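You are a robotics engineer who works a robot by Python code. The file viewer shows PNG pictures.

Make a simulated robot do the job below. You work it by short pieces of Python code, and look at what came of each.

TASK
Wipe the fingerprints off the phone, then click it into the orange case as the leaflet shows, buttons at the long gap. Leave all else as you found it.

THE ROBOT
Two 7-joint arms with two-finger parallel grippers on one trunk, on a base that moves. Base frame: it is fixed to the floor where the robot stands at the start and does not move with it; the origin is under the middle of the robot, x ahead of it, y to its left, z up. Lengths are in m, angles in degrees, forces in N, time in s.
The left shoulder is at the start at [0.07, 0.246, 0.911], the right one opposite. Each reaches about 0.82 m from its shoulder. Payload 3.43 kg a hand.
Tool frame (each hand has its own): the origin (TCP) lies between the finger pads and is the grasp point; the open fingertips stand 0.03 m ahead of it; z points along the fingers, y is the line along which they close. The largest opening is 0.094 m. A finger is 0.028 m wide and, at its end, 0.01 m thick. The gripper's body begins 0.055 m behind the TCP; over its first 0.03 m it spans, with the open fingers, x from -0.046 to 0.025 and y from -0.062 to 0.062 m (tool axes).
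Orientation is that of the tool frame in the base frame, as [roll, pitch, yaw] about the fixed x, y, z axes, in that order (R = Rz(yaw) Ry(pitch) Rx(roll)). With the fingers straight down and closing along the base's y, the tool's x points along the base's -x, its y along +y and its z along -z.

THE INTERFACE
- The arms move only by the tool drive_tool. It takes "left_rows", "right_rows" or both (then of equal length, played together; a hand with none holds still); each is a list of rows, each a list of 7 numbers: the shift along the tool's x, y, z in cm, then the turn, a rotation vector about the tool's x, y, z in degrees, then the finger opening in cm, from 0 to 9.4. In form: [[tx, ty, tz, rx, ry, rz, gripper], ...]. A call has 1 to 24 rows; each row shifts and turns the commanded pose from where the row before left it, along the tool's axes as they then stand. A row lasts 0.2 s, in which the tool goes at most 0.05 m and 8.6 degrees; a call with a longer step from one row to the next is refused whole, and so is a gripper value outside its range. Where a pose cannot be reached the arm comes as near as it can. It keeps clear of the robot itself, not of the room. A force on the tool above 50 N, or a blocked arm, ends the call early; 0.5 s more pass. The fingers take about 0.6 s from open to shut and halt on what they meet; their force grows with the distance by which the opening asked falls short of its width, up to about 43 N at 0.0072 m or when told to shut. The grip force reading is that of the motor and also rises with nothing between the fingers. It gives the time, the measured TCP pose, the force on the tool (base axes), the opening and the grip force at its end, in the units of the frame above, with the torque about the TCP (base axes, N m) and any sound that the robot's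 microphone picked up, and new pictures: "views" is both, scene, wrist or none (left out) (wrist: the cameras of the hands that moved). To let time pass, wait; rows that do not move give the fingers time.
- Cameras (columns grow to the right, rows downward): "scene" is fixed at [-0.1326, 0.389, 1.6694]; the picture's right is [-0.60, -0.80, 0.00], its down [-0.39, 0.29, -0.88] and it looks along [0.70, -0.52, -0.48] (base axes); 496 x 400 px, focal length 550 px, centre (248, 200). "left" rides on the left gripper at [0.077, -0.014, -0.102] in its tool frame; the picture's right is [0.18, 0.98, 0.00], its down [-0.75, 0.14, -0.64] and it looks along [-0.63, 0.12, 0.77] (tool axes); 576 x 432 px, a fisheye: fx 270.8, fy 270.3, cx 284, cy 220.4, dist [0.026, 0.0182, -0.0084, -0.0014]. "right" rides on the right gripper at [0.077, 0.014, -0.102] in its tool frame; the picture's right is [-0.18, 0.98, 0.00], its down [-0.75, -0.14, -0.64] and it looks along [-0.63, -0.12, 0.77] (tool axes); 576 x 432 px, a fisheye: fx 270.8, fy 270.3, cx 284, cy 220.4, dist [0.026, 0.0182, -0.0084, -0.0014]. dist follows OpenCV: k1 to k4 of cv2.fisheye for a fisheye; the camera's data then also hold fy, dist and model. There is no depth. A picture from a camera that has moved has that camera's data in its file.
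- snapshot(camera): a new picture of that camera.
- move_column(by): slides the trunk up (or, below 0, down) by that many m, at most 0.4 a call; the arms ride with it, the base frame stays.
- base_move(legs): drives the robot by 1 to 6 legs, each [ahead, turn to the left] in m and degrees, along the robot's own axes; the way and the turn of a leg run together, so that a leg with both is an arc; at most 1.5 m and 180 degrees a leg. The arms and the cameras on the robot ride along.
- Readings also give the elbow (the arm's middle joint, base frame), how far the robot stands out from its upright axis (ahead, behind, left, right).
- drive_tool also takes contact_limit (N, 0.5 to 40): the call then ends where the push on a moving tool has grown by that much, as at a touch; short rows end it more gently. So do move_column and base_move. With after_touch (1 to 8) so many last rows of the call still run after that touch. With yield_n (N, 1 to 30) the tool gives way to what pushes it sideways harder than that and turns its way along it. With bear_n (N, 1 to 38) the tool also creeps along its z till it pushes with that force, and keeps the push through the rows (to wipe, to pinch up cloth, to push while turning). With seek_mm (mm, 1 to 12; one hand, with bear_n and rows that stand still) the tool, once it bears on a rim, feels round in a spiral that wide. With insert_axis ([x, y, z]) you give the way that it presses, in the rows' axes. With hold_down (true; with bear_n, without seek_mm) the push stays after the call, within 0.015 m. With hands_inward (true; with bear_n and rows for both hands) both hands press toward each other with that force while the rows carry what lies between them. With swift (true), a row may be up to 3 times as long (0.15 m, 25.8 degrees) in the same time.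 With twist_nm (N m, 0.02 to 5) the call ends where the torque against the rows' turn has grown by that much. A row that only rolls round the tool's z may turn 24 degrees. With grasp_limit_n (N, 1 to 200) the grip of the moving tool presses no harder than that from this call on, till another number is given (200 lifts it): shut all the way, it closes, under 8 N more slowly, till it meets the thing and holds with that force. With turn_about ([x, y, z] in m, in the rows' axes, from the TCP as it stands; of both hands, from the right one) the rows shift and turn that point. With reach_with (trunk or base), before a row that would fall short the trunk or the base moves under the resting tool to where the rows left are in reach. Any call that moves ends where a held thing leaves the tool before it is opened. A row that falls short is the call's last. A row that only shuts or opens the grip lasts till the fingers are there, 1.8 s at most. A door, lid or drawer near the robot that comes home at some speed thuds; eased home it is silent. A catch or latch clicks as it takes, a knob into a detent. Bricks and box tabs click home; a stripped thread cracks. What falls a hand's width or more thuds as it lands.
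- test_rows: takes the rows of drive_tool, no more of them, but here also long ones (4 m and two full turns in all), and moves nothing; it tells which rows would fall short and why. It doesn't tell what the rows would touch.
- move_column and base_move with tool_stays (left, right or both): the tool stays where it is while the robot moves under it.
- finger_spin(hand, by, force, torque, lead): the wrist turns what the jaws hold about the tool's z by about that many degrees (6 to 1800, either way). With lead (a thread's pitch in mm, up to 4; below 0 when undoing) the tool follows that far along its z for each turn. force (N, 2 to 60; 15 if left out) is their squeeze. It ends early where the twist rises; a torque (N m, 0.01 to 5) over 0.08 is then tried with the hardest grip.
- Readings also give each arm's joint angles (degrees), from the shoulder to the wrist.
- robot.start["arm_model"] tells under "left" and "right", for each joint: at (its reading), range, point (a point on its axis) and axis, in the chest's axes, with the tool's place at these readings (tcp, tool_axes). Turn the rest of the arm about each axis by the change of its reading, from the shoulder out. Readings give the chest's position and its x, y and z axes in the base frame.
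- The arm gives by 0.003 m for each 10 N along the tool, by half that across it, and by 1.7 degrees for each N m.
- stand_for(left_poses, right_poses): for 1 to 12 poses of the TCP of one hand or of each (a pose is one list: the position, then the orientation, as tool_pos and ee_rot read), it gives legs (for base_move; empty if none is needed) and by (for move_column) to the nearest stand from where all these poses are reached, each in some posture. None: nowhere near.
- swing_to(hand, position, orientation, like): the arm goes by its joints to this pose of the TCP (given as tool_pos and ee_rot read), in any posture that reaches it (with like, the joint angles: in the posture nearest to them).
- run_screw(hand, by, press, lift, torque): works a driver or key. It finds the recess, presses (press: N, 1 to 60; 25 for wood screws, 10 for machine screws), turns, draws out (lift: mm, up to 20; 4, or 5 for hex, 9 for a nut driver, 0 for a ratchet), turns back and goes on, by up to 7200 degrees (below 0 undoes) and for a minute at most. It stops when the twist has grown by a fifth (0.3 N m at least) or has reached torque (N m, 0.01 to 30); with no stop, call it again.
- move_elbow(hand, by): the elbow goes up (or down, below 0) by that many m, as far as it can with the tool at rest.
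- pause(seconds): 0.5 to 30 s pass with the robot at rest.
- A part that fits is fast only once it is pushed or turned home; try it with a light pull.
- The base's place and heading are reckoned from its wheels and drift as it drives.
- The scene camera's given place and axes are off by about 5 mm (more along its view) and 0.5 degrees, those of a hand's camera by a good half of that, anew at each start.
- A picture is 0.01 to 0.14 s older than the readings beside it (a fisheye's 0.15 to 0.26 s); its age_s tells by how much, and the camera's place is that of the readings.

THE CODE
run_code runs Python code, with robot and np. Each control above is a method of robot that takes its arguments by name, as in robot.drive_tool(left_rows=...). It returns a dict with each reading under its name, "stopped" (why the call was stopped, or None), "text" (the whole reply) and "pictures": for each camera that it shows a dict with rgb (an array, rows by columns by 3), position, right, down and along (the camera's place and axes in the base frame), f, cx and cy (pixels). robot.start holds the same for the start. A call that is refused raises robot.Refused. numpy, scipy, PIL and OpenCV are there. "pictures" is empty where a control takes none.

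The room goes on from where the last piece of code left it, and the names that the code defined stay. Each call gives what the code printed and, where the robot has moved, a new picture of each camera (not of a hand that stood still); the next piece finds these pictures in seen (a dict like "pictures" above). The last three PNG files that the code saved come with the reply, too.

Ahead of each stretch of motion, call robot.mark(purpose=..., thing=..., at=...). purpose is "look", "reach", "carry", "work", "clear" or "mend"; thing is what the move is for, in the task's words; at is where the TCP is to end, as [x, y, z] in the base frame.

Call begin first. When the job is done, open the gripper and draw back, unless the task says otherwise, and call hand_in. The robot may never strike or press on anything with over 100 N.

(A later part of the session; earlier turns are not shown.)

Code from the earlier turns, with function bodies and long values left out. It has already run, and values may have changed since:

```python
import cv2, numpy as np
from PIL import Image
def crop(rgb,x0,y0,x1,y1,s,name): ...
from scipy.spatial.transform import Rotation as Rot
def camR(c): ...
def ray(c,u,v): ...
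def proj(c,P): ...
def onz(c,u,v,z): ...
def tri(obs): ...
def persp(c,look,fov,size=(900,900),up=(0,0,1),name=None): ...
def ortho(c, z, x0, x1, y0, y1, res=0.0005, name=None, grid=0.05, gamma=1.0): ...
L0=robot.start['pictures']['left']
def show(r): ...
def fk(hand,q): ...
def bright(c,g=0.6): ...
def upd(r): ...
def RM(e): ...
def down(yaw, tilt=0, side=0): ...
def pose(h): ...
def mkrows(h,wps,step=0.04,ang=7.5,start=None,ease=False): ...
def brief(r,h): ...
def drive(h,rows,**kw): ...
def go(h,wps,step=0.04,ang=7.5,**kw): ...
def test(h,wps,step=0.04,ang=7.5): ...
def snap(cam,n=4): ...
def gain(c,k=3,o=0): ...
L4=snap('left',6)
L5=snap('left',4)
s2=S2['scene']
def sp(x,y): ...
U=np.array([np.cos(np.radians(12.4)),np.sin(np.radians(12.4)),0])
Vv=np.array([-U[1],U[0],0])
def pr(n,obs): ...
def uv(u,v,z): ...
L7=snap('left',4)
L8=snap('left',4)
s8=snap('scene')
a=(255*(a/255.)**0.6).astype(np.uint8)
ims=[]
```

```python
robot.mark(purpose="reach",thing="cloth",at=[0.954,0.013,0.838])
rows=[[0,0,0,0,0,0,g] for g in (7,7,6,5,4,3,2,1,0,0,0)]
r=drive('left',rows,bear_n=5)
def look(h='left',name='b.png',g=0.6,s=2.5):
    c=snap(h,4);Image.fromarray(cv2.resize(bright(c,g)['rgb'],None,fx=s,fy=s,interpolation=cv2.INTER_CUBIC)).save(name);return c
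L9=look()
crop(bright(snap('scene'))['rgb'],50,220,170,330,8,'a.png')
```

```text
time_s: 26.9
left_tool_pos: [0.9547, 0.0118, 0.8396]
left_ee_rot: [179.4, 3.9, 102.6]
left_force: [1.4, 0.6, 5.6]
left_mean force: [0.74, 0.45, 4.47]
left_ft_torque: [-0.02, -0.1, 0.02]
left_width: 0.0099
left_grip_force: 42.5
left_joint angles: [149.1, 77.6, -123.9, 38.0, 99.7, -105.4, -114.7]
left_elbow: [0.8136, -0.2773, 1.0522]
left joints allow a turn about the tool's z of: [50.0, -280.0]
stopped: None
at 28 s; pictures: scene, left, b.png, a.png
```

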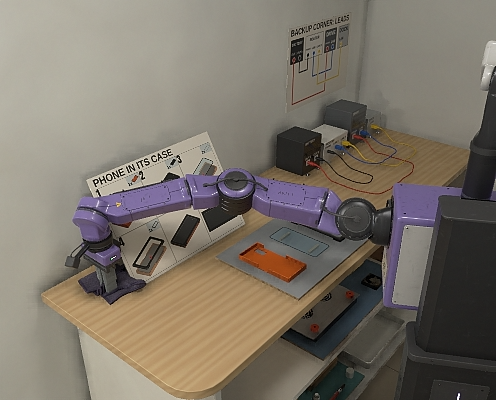

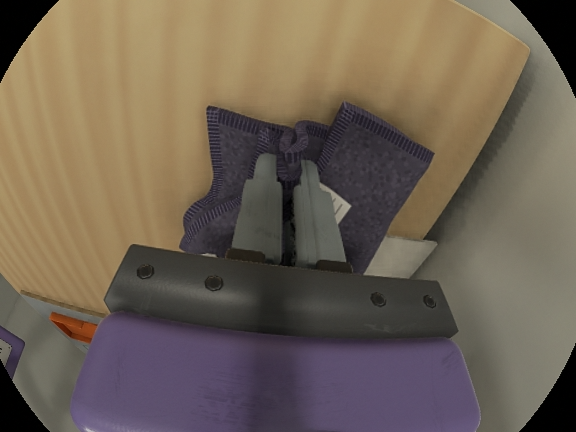

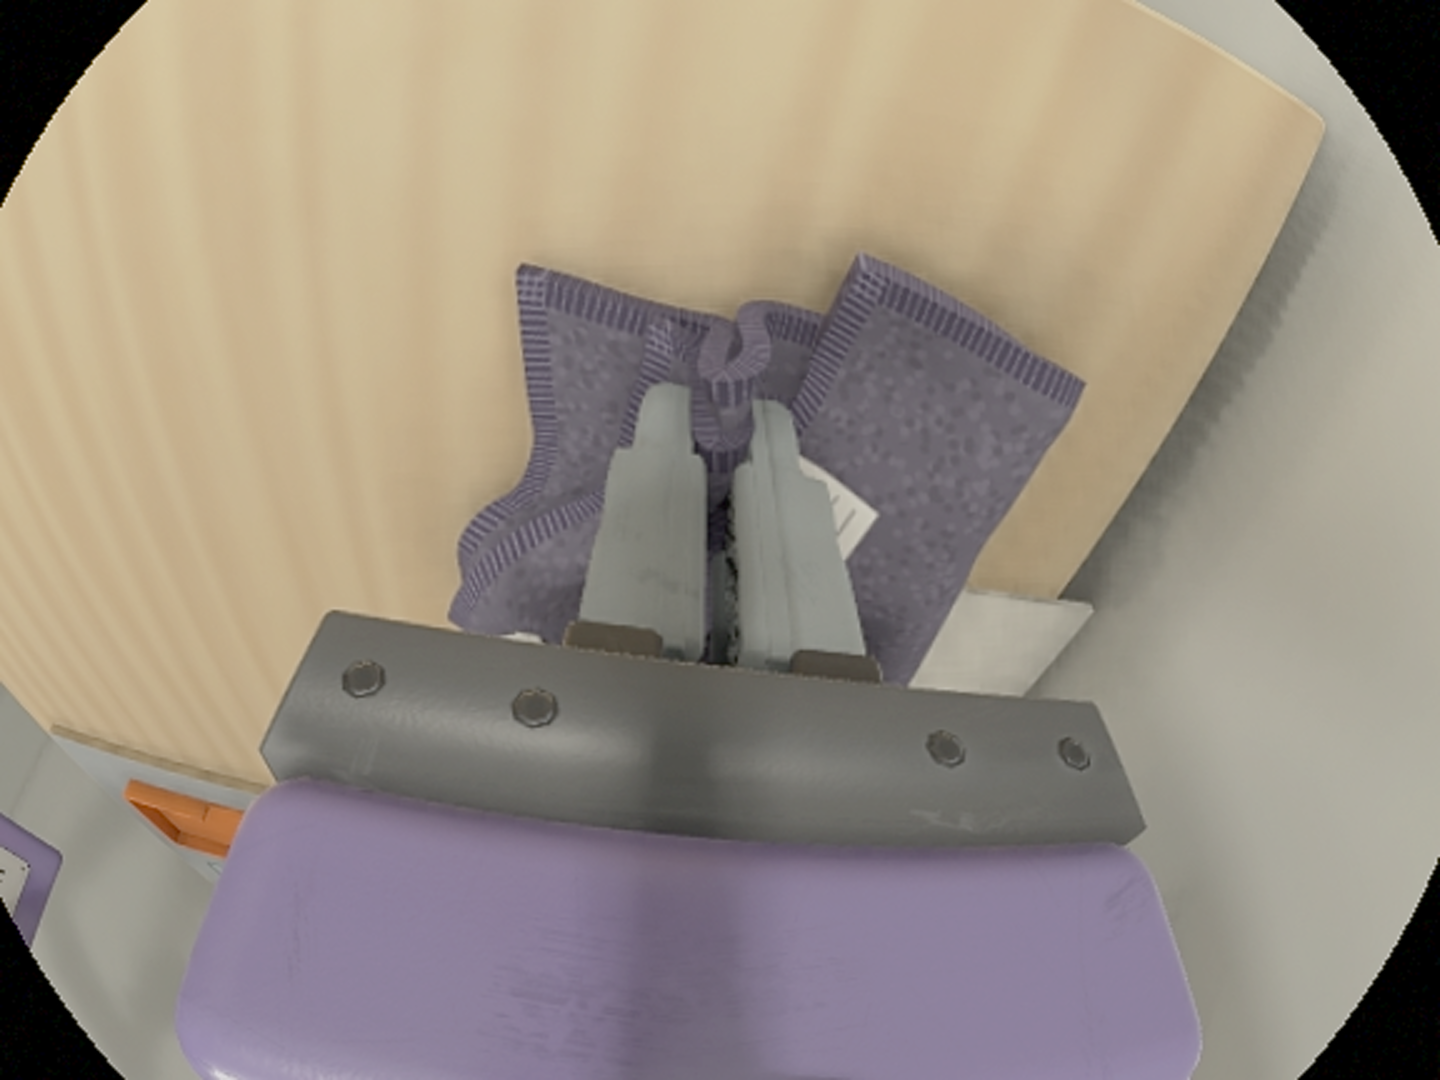

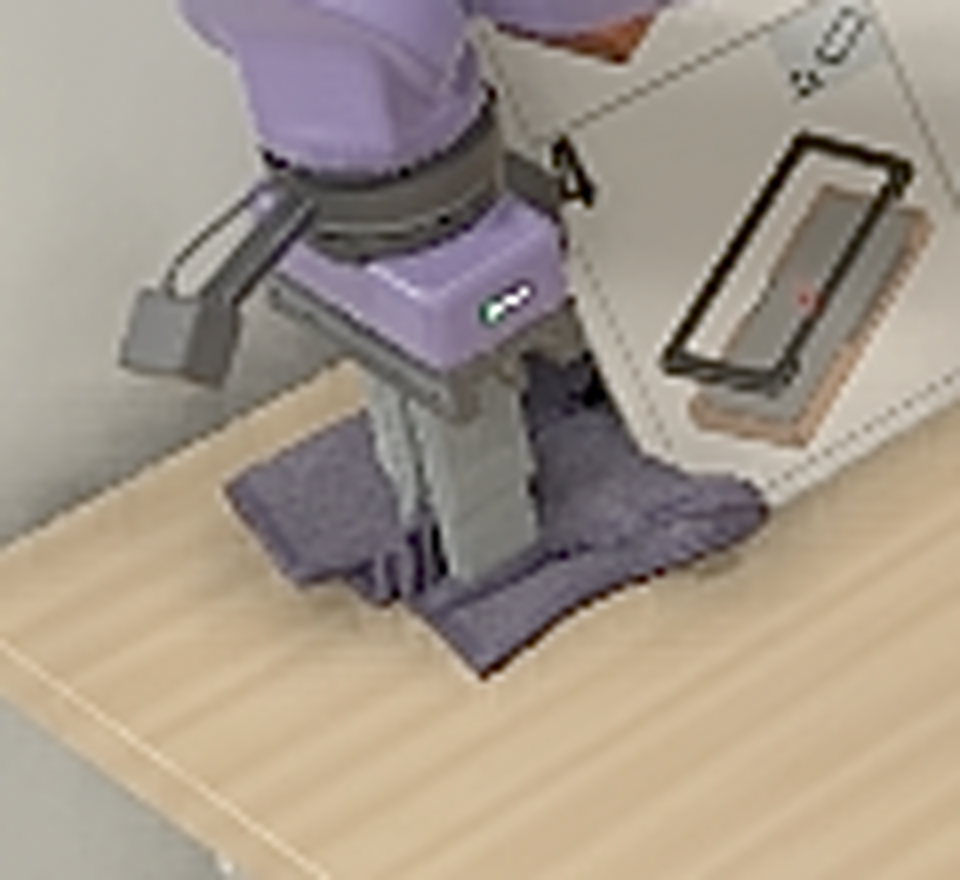

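```python
PH=np.array([1.091,-0.661,0.808]); PHY=-79.7
robot.mark(purpose="carry",thing="cloth",at=[1.09,-0.61,0.85])
w=[(uv(0.925,-0.18,0.846),None),(uv(0.90,-0.16,0.852),None),(uv(0.86,-0.155,0.868),None),(uv(0.82,-0.17,0.90),None),(uv(0.79,-0.22,0.94),down(-78,2)),(uv(0.78,-0.30,0.965),down(-79,0))]
test('left',w)
r=go('left',w,step=0.03)
L10=look()
crop(bright(snap('scene'))['rgb'],100,180,250,330,7,'a.png')
```

```text
11 every row is in reach
time_s: 30.9
left_tool_pos: [0.8244, -0.1228, 0.9641]
left_ee_rot: [-179.6, -0.1, 101.0]
left_force: [1.3, 0.2, -0.7]
left_ft_torque: [0.06, -0.04, 0.07]
left_width: 0.0098
left_grip_force: 42.1
left_joint angles: [119.7, 40.3, -119.0, 102.0, 103.7, -114.1, -142.8]
left_elbow: [0.8622, -0.4545, 1.1252]
left joints allow a turn about the tool's z of: [30.0, -310.0]
stopped: None
at 32 s; pictures: scene, left, b.png, a.png
```

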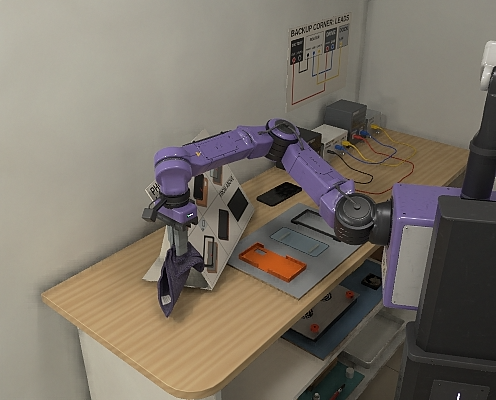

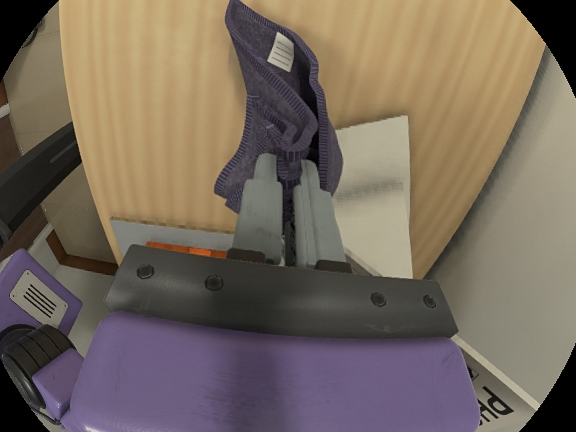

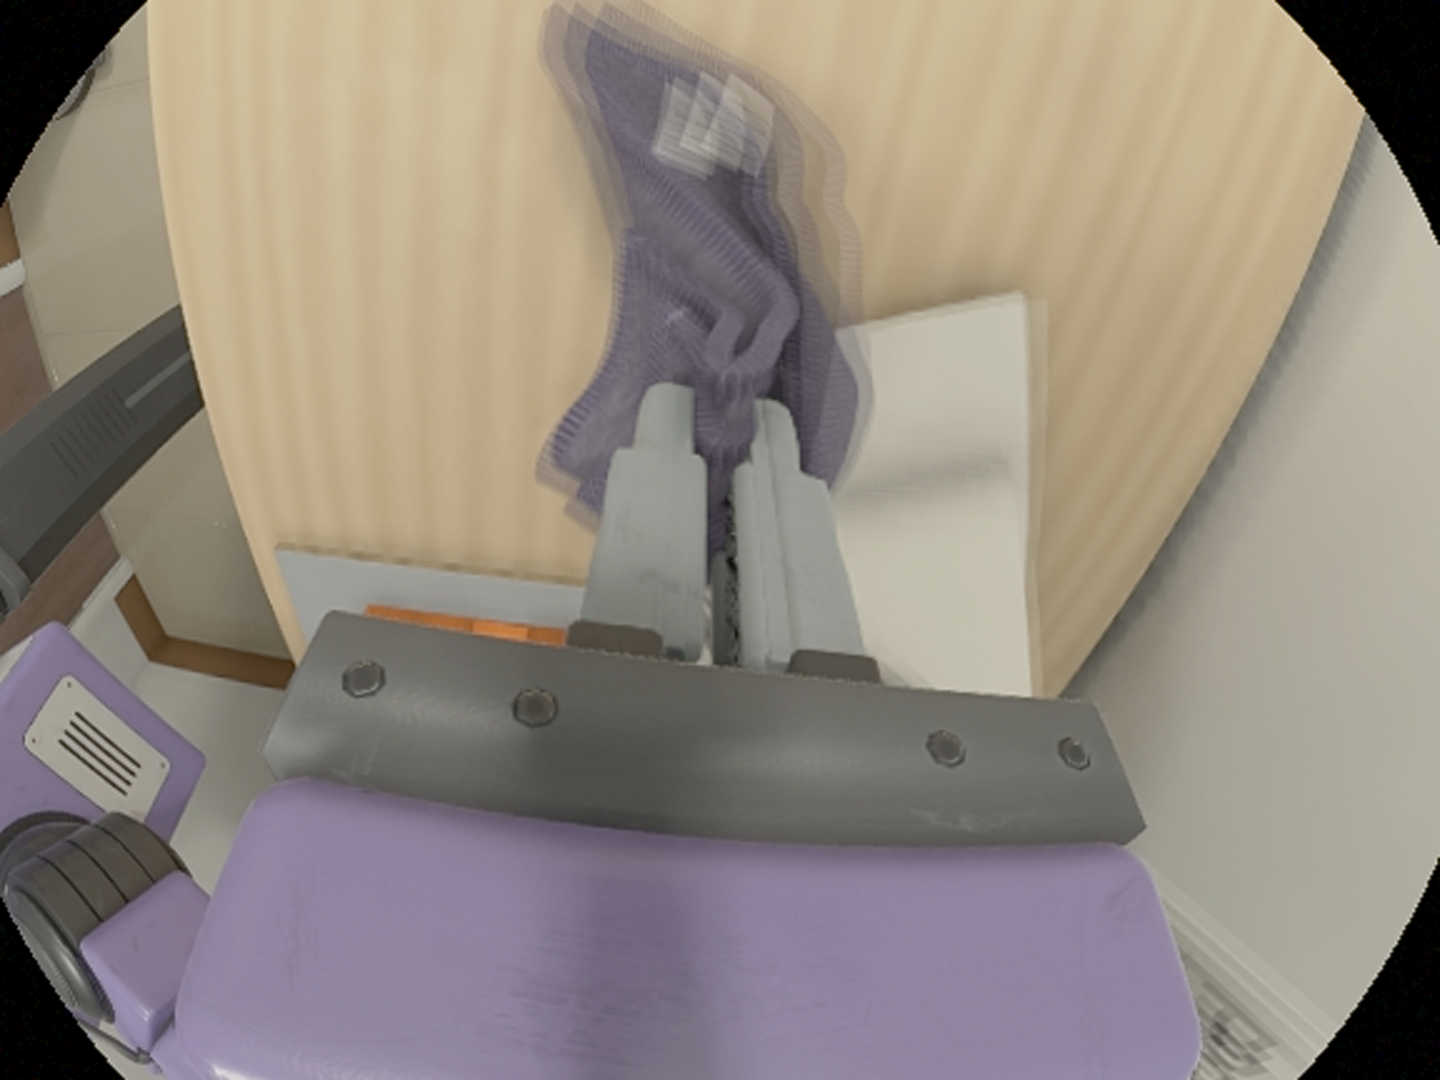

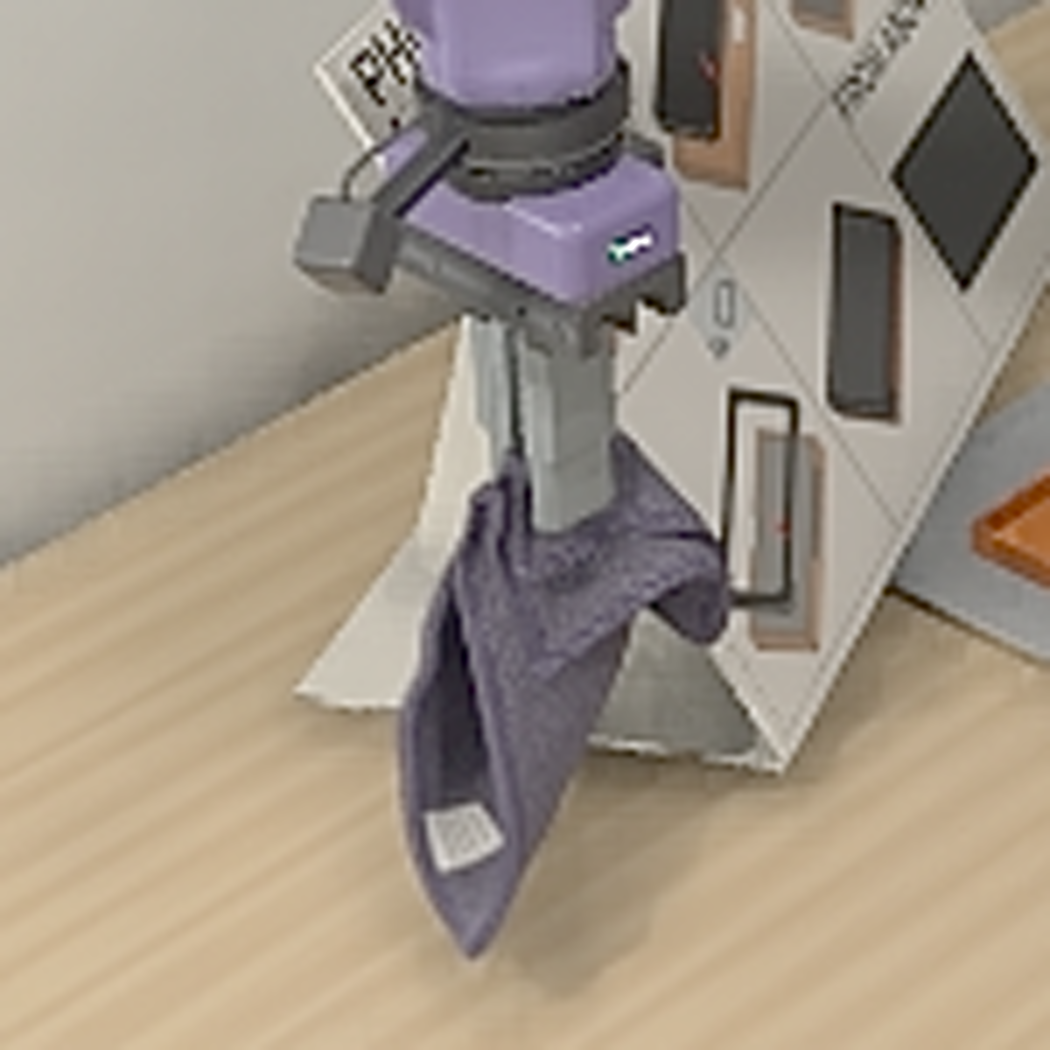

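```python
L10=look()
s10=snap('scene')
crop(bright(s10)['rgb'],110,110,330,330,5,'a.png')
ims=[]
for c in (s2,s10,L10):
    ortho(c,0.80,0.6,1.2,-0.65,0.1,res=0.00125,name='t.png',grid=0.1);ims.append(np.array(Image.open('t.png')))
Image.fromarray(np.hstack(ims)).save('t.png')
```

```text
at 33 s; pictures: b.png, a.png, t.png
```

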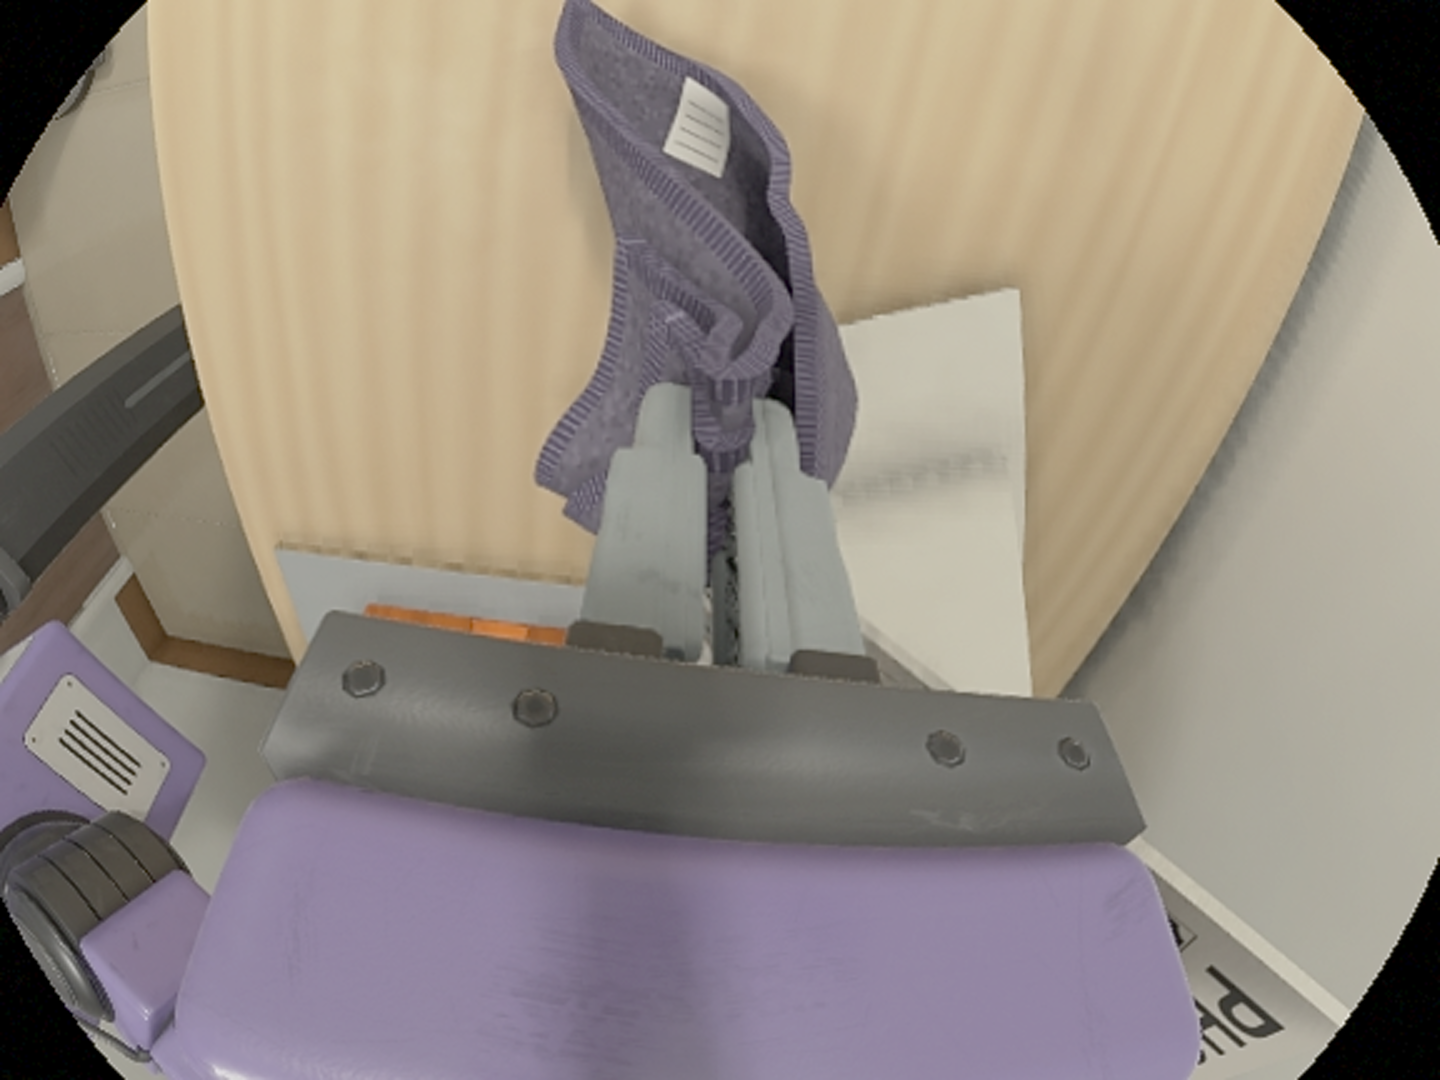

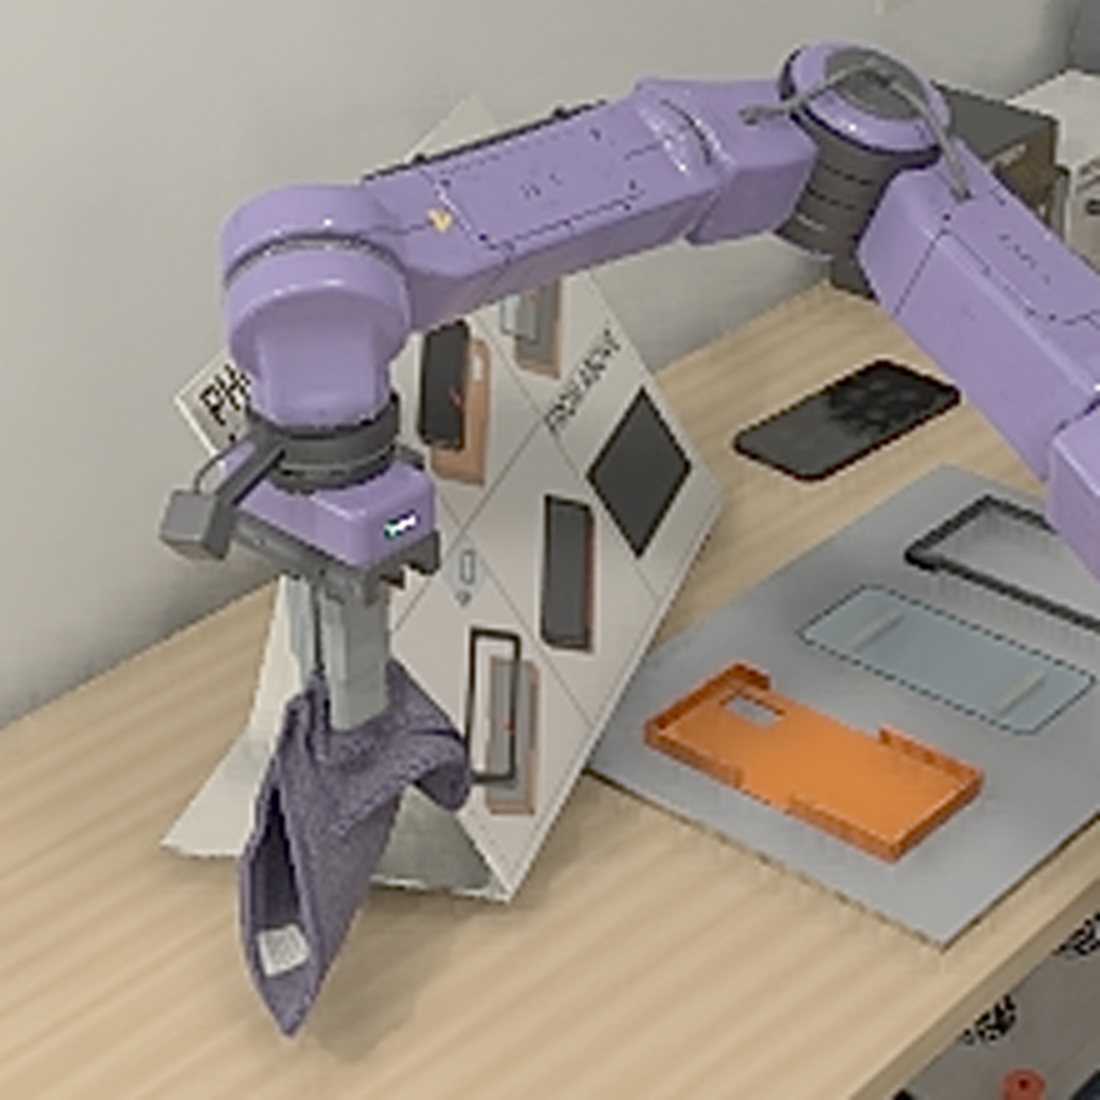

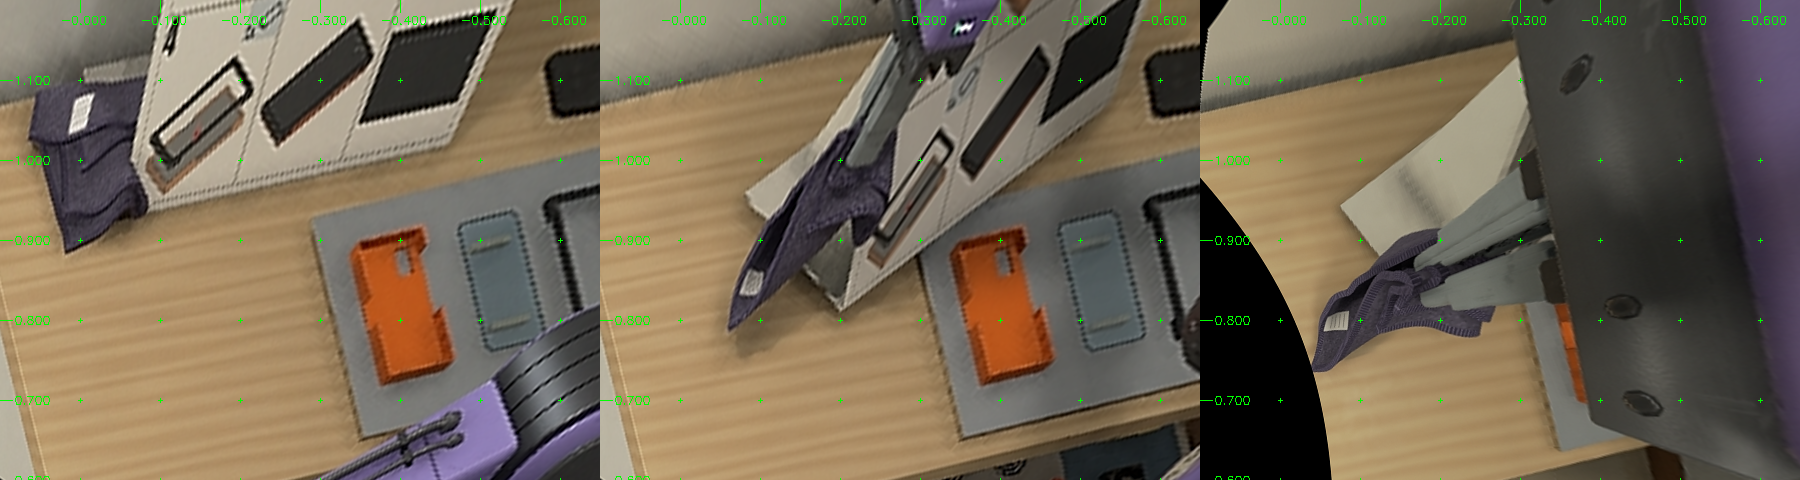

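```python
from scipy.optimize import least_squares
def sq(x,y): return (s10,110+x/5,110+y/5)
pr('foot back left',[(L10,1018/2.5,290/2.5),sq(162,843)])
pr('old foot back left',[(L7,1047/2.5,513/2.5),sp(185,850)])
def leaf_pts(p,dim):
    W,Hh,lean,D=dim
    R=Rot.from_euler('xyz',p[3:6],degrees=True).as_matrix()
    s,c=np.sin(np.radians(lean)),np.cos(np.radians(lean))
    loc=np.array([[Hh*s,W/2,Hh*c],[Hh*s,-W/2,Hh*c],[0,-W/2,0],[0,W/2,0],[D,W/2,0],[D,-W/2,0]])
    return loc@R.T+p[:3]
oldobs=[(0,sp(157,358)),(1,sp(880,68)),(2,sp(1112,621)),(4,sp(185,850)),(4,(L7,1047/2.5,513/2.5)),(2,(L0,162/4,110+671/4)),(1,(L0,146/4,110+1172/4)),(2,(L4,487.5,175.5)),(2,(L5,401/2,392/2))]
newobs=[(0,sq(176,400)),(1,sq(474,92)),(2,sq(722,495)),(3,sq(507,900)),(4,sq(162,843)),(4,(L10,1018/2.5,290/2.5))]
def res(x):
    e=[]
    A=leaf_pts(np.r_[x[0:3],0,0,x[3]],x[10:]);B=leaf_pts(x[4:10],x[10:])
    for P,obs in((A,oldobs),(B,newobs)):
        for i,(c,u,v) in obs: e+=list(proj(c,P[i])-[u,v])
    return e
s=least_squares(res,[0.96,-0.25,0.8,12,0.93,-0.36,0.8,0,0,38,0.42,0.3,30,0.19]);print(np.round(s.x,3),np.round(s.fun,1))
LX=s.x
print(np.round(leaf_pts(np.r_[LX[0:3],0,0,LX[3]],LX[10:]),3));print(np.round(leaf_pts(LX[4:10],LX[10:]),3))
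crop(bright(s10,0.5)['rgb'],150,215,230,300,13,'a.png')
```

```text
foot back left [ 0.9352 -0.0731  0.8172] u,v 0.898 -0.272 [array([ 0.6, -0.3]), array([0.3, 0. ])]
old foot back left [1.0866 0.005  0.8149] u,v 1.062 -0.228 [array([-0.8,  2.7]), array([-0.7,  0.7])]
[ 0.962 -0.246  0.803 12.458  0.922 -0.355  0.815  0.699  1.662 38.123
  0.423  0.3   29.38   0.186] [-0.9  1.7  0.6  0.9 -0.1  1.6 -0.2  1.9  0.   1.2  1.   1.1 -0.1  1.4
  0.5  0.1 -1.  -0.2 -0.  -0.2  0.  -0.8 -0.   0.7  0.1 -0.3  0.3  1.
  0.2  0.1]
[[ 1.060e+00 -8.000e-03  1.065e+00]
 [ 1.151e+00 -4.200e-01  1.065e+00]
 [ 1.007e+00 -4.520e-01  8.030e-01]
 [ 9.160e-01 -3.900e-02  8.030e-01]
 [ 1.097e+00  1.000e-03  8.030e-01]
 [ 1.188e+00 -4.120e-01  8.030e-01]]
[[ 0.915 -0.096  1.075]
 [ 1.176 -0.428  1.069]
 [ 1.053 -0.521  0.812]
 [ 0.792 -0.189  0.818]
 [ 0.938 -0.074  0.812]
 [ 1.199 -0.407  0.807]]
at 33 s; pictures: a.png
```

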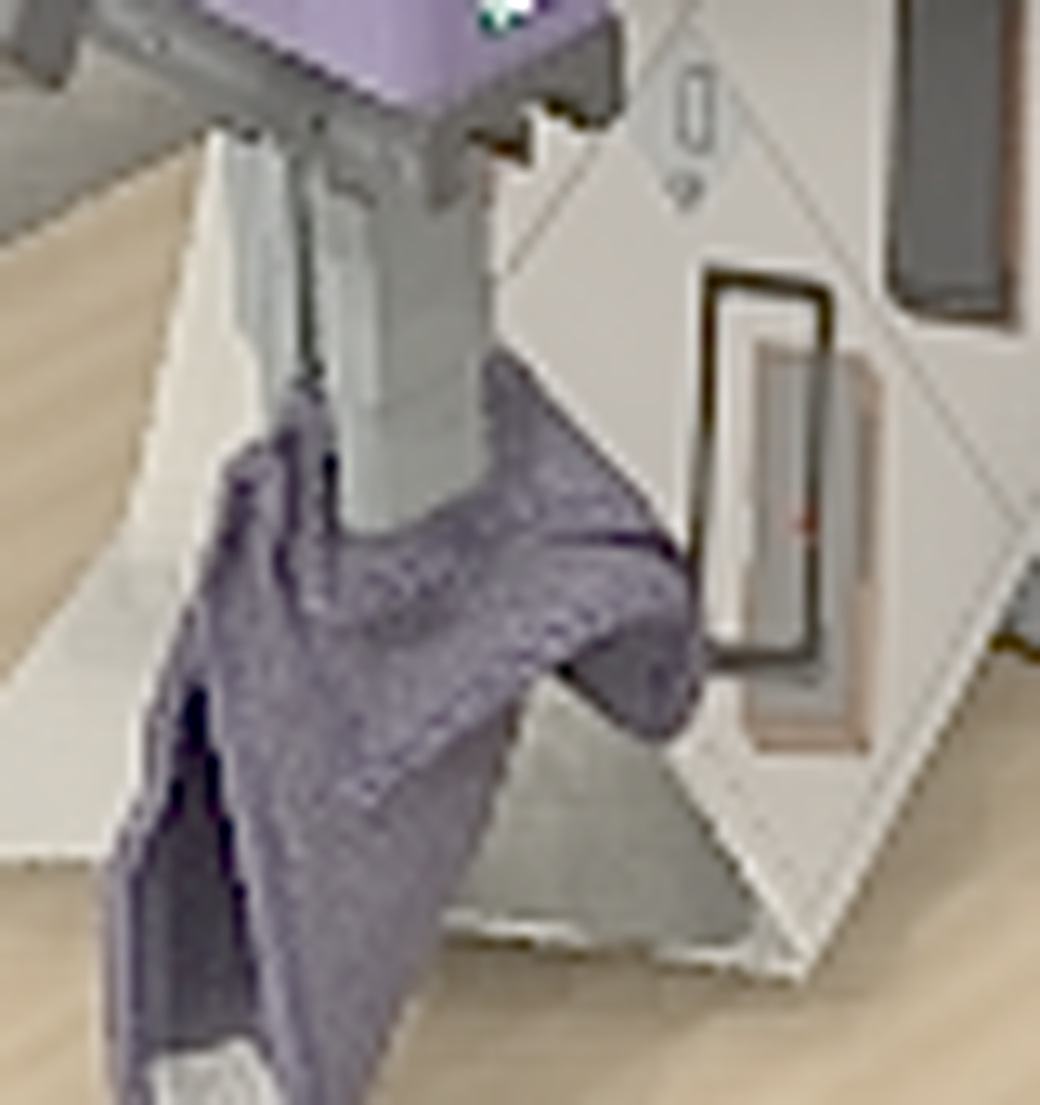

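```python
robot.mark(purpose="mend",thing="cloth",at=[0.81,-0.08,0.97])
r=go('left',[([0.81,-0.08,0.972],None)],step=0.01)
L11=look()
s11=snap('scene')
crop(bright(s11)['rgb'],110,110,330,330,5,'a.png')
```

```text
time_s: 34.3
left_tool_pos: [0.8113, -0.0789, 0.9699]
left_ee_rot: [-179.7, 0.0, 101.0]
left_force: [-0.2, -0.6, -0.6]
left_ft_torque: [0.03, 0.01, 0.1]
left_width: 0.0098
left_grip_force: 41.6
left_joint angles: [125.3, 48.5, -124.2, 93.6, 105.3, -115.8, -143.1]
left_elbow: [0.8582, -0.4093, 1.1256]
left joints allow a turn about the tool's z of: [30.0, -310.0]
stopped: None
at 35 s; pictures: scene, left, b.png, a.png
```

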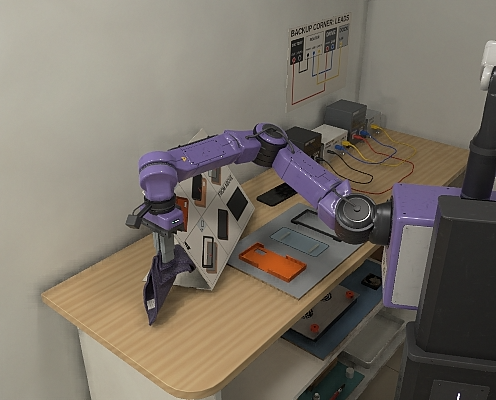

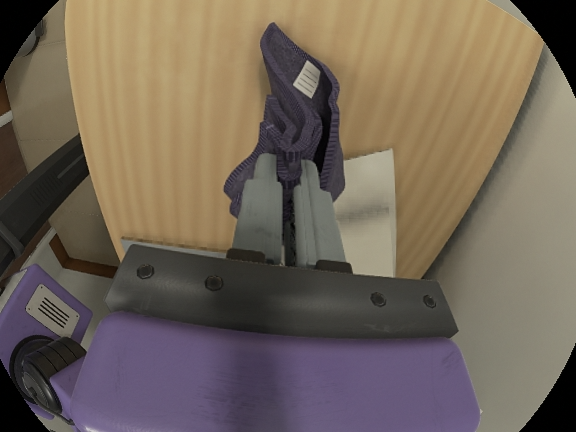

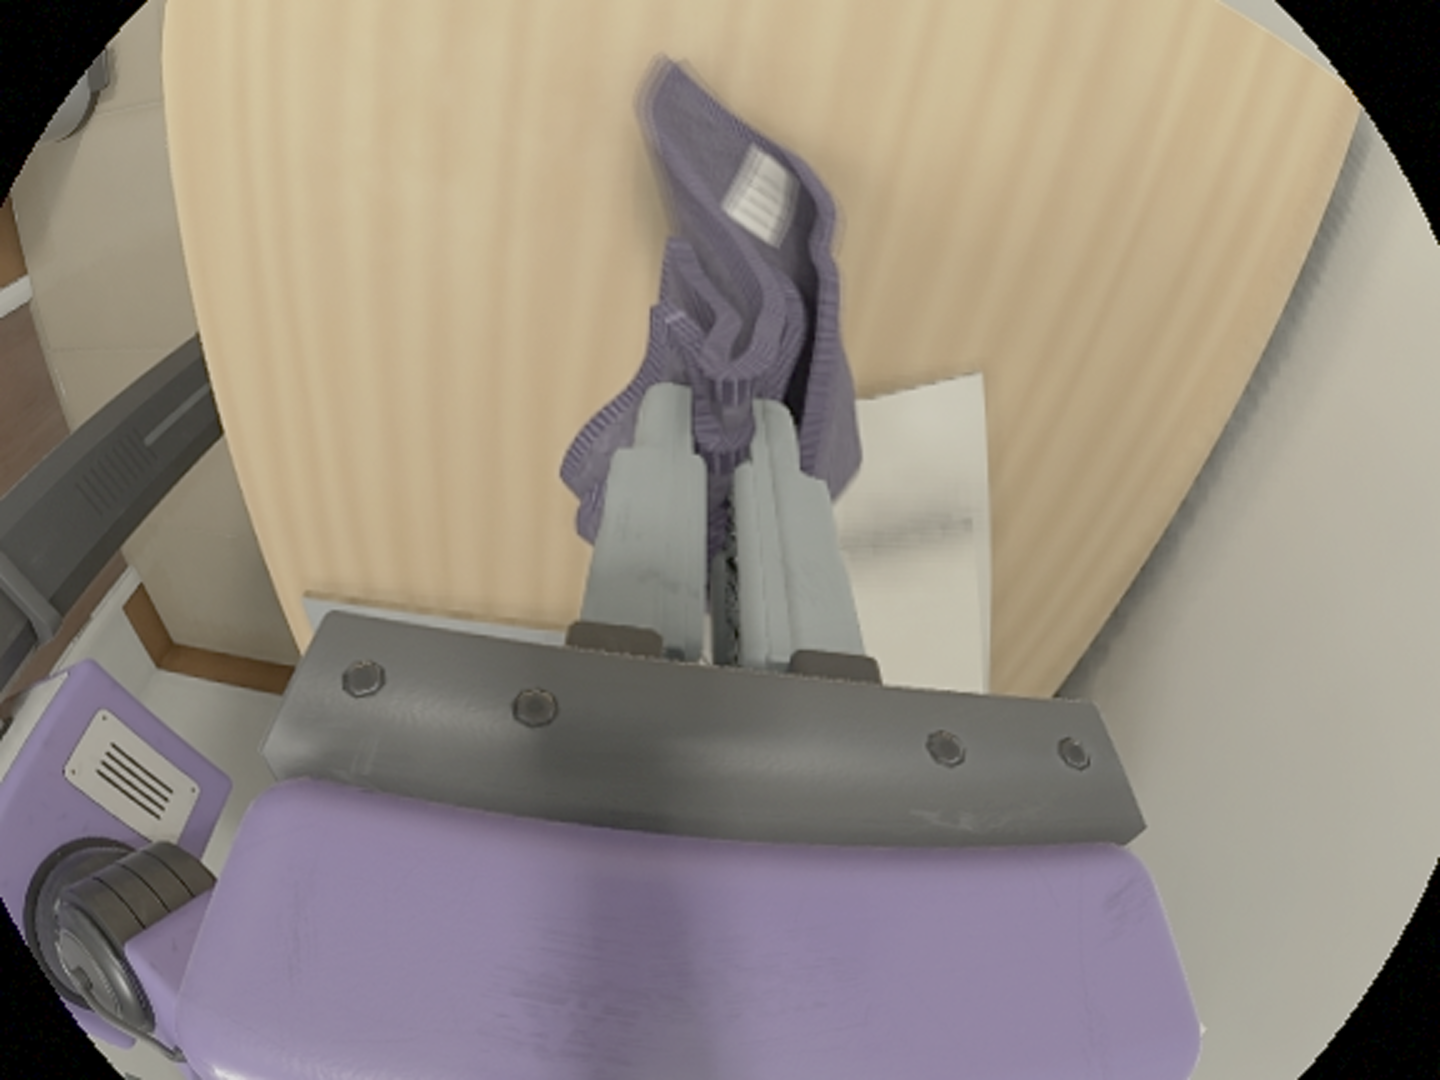

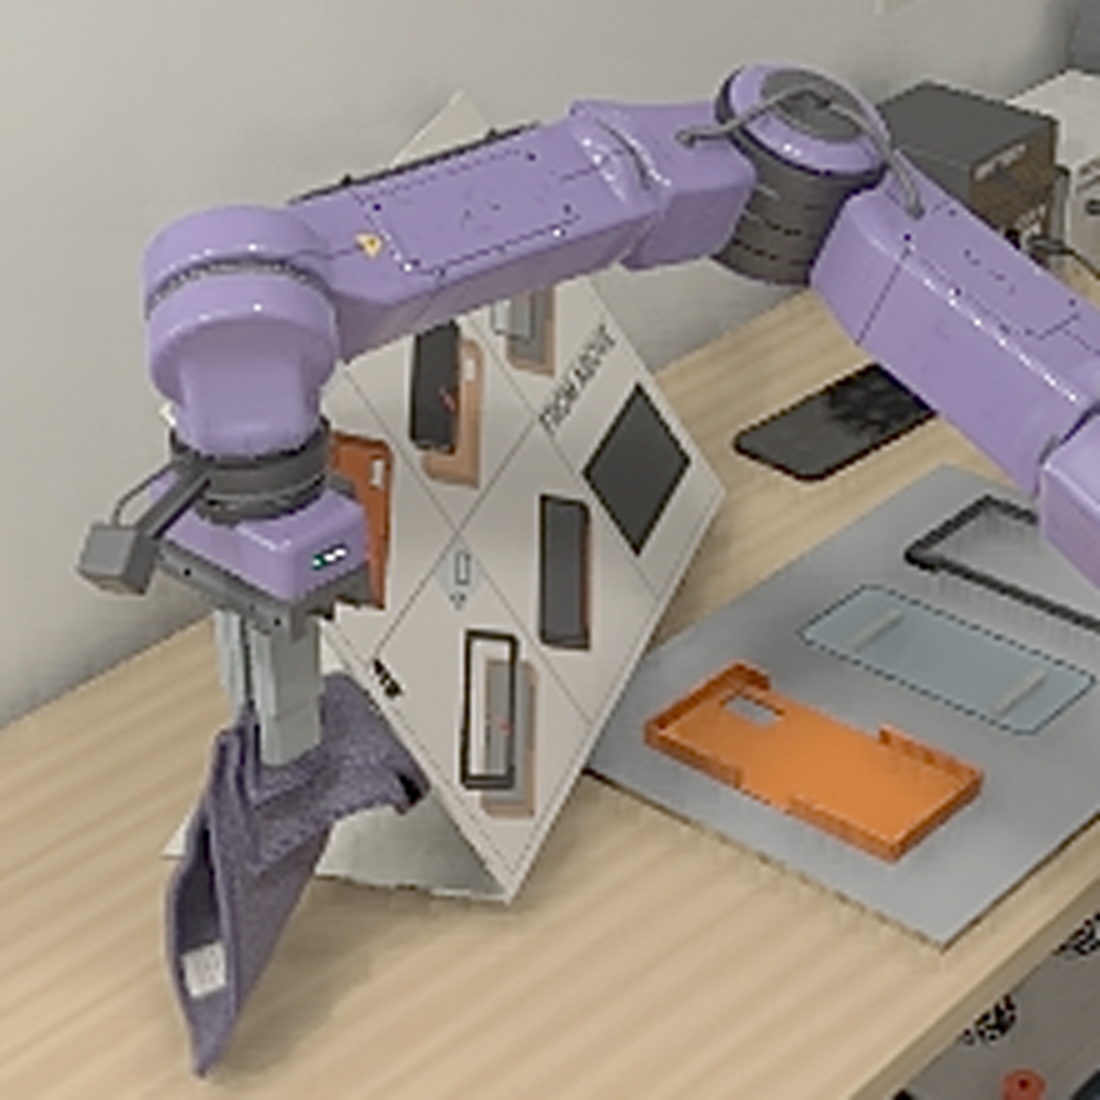

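```python
w=[([0.785,-0.075,1.0],down(-75)),([0.755,-0.11,1.035],down(-62)),([0.75,-0.2,1.055],down(-45)),([0.82,-0.33,1.06],down(-30)),([0.93,-0.48,1.055],down(-18)),([1.04,-0.64,1.03],down(-2)),([1.10,-0.735,0.985],down(10.3))]
test('left',w)
robot.mark(purpose="carry",thing="cloth",at=[1.091,-0.661,0.85])
r=go('left',w,step=0.045)
robot.pause(seconds=0.5)
L12=look()
s12=snap('scene')
crop(bright(s12)['rgb'],130,100,350,320,5,'a.png')
```

```text
19 every row is in reach
time_s: 41.6
left_tool_pos: [1.0988, -0.7401, 0.9891]
left_ee_rot: [179.9, -0.2, -170.4]
left_force: [-0.4, 0.0, -0.1]
left_ft_torque: [-0.02, 0.01, -0.22]
left_width: 0.0092
left_grip_force: 41.2
left_joint angles: [109.4, -7.4, -85.8, 48.3, 119.6, -127.2, 60.4]
left_elbow: [0.7792, -0.681, 1.1027]
left joints allow a turn about the tool's z of: [250.0, -110.0]
stopped: None
at 43 s; pictures: scene, left, b.png, a.png
```

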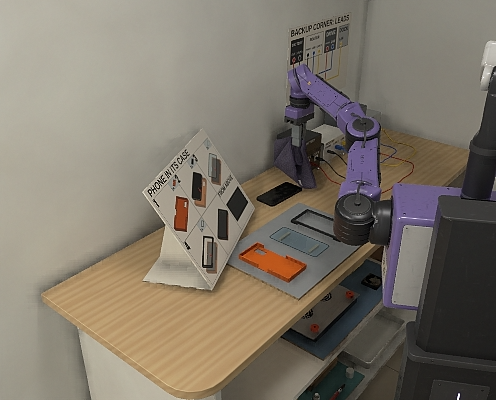

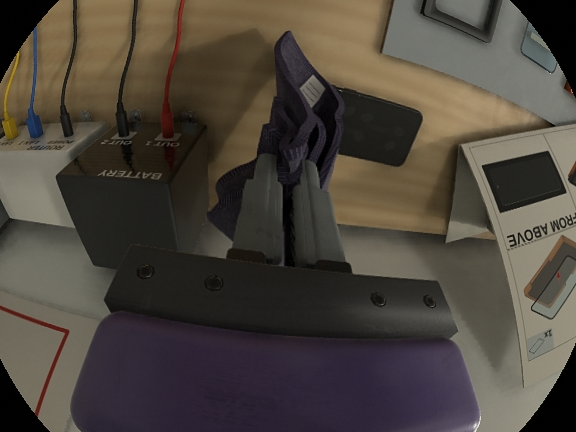

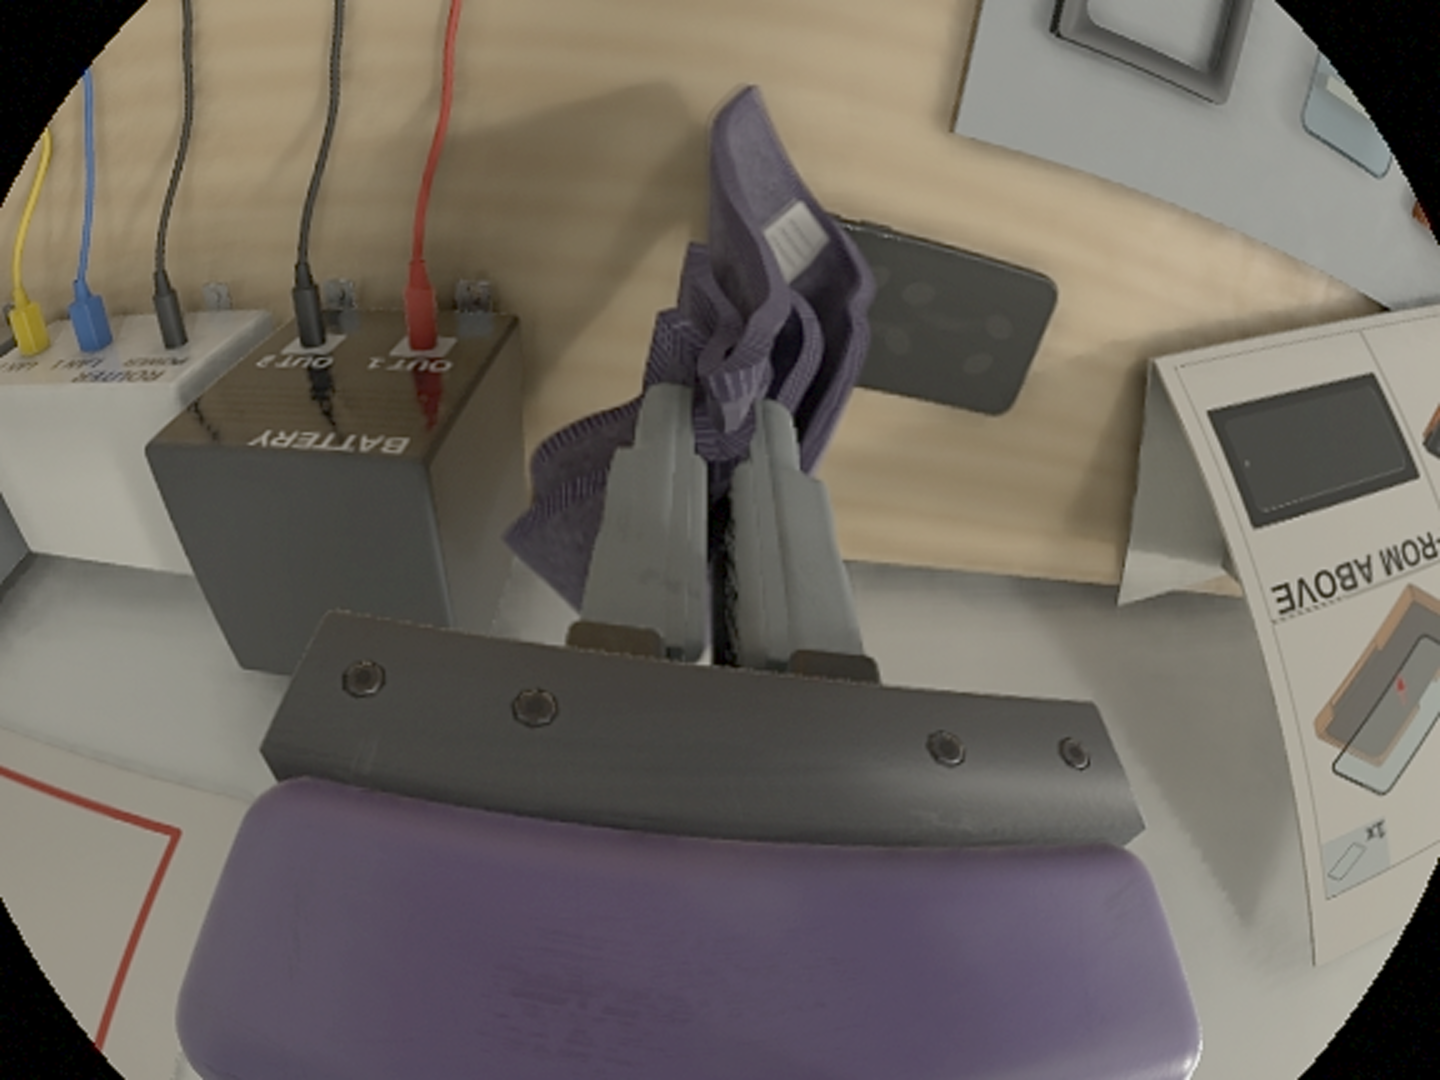

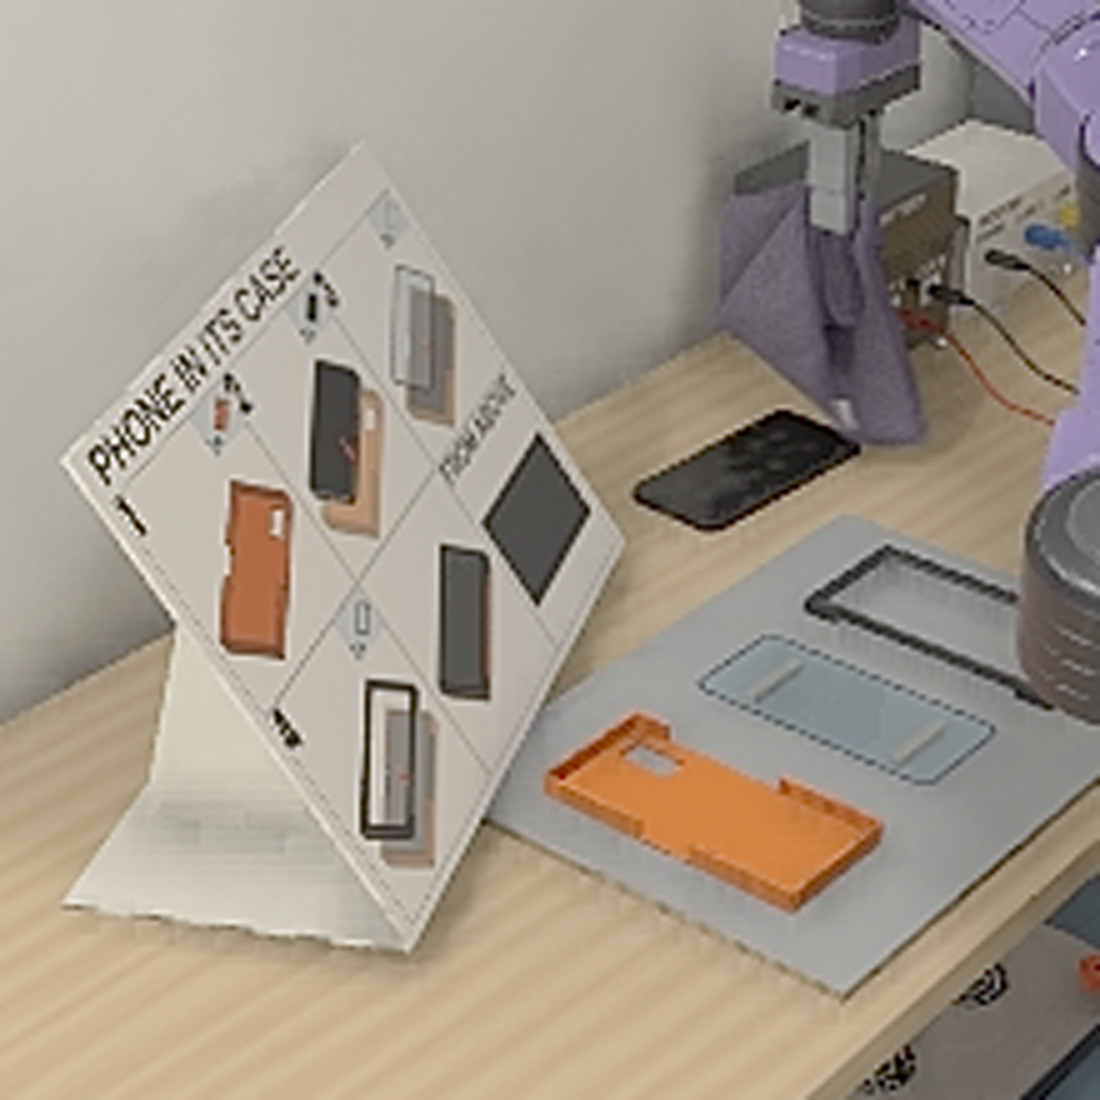

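```python
robot.mark(purpose="carry",thing="cloth",at=[1.091,-0.665,0.85])
r=go('left',[([1.102,-0.745,0.945],down(10.3)),([1.098,-0.715,0.905],None),([1.093,-0.675,0.878],None)],step=0.02)
r=go('left',[([1.0915,-0.665,0.865],down(10.3)),([1.0915,-0.665,0.838],None)],step=0.004,contact_limit=2.5)
L13=look()
s13=snap('scene')
crop(bright(s13)['rgb'],230,140,340,240,9,'a.png')
```

```text
time_s: 45.7
left_tool_pos: [1.0918, -0.6702, 0.8754]
left_ee_rot: [-179.7, 0.1, -169.1]
left_force: [0.8, -0.2, 0.2]
left_ft_torque: [0.04, 0.03, -0.2]
left_width: 0.0092
left_grip_force: 41.7
left_joint angles: [95.9, -14.4, -90.8, 73.7, 123.5, -114.8, 37.0]
left_elbow: [0.757, -0.7095, 1.0438]
left joints allow a turn about the tool's z of: [220.0, -140.0]
stopped: None
time_s: 47.4
left_tool_pos: [1.092, -0.667, 0.8611]
left_ee_rot: [179.8, -0.3, -169.7]
left_force: [1.5, 0.8, 2.2]
left_ft_torque: [0.01, 0.01, -0.18]
left_width: 0.0092
left_grip_force: 40.9
left_joint angles: [94.9, -14.2, -89.9, 74.2, 122.8, -113.2, 34.9]
left_elbow: [0.7612, -0.7098, 1.0378]
left joints allow a turn about the tool's z of: [220.0, -140.0]
stopped in row 6 (left hand): the force on the tool changed by as much as was asked; the commanded pose now lies on the row's line, as far along as the tool got
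stopped: stopped in row 6 (left hand): the force on the tool changed by as much as was asked; the commanded pose now lies on the row's line, as far along as the tool got
at 47 s; pictures: scene, left, b.png, a.png
```

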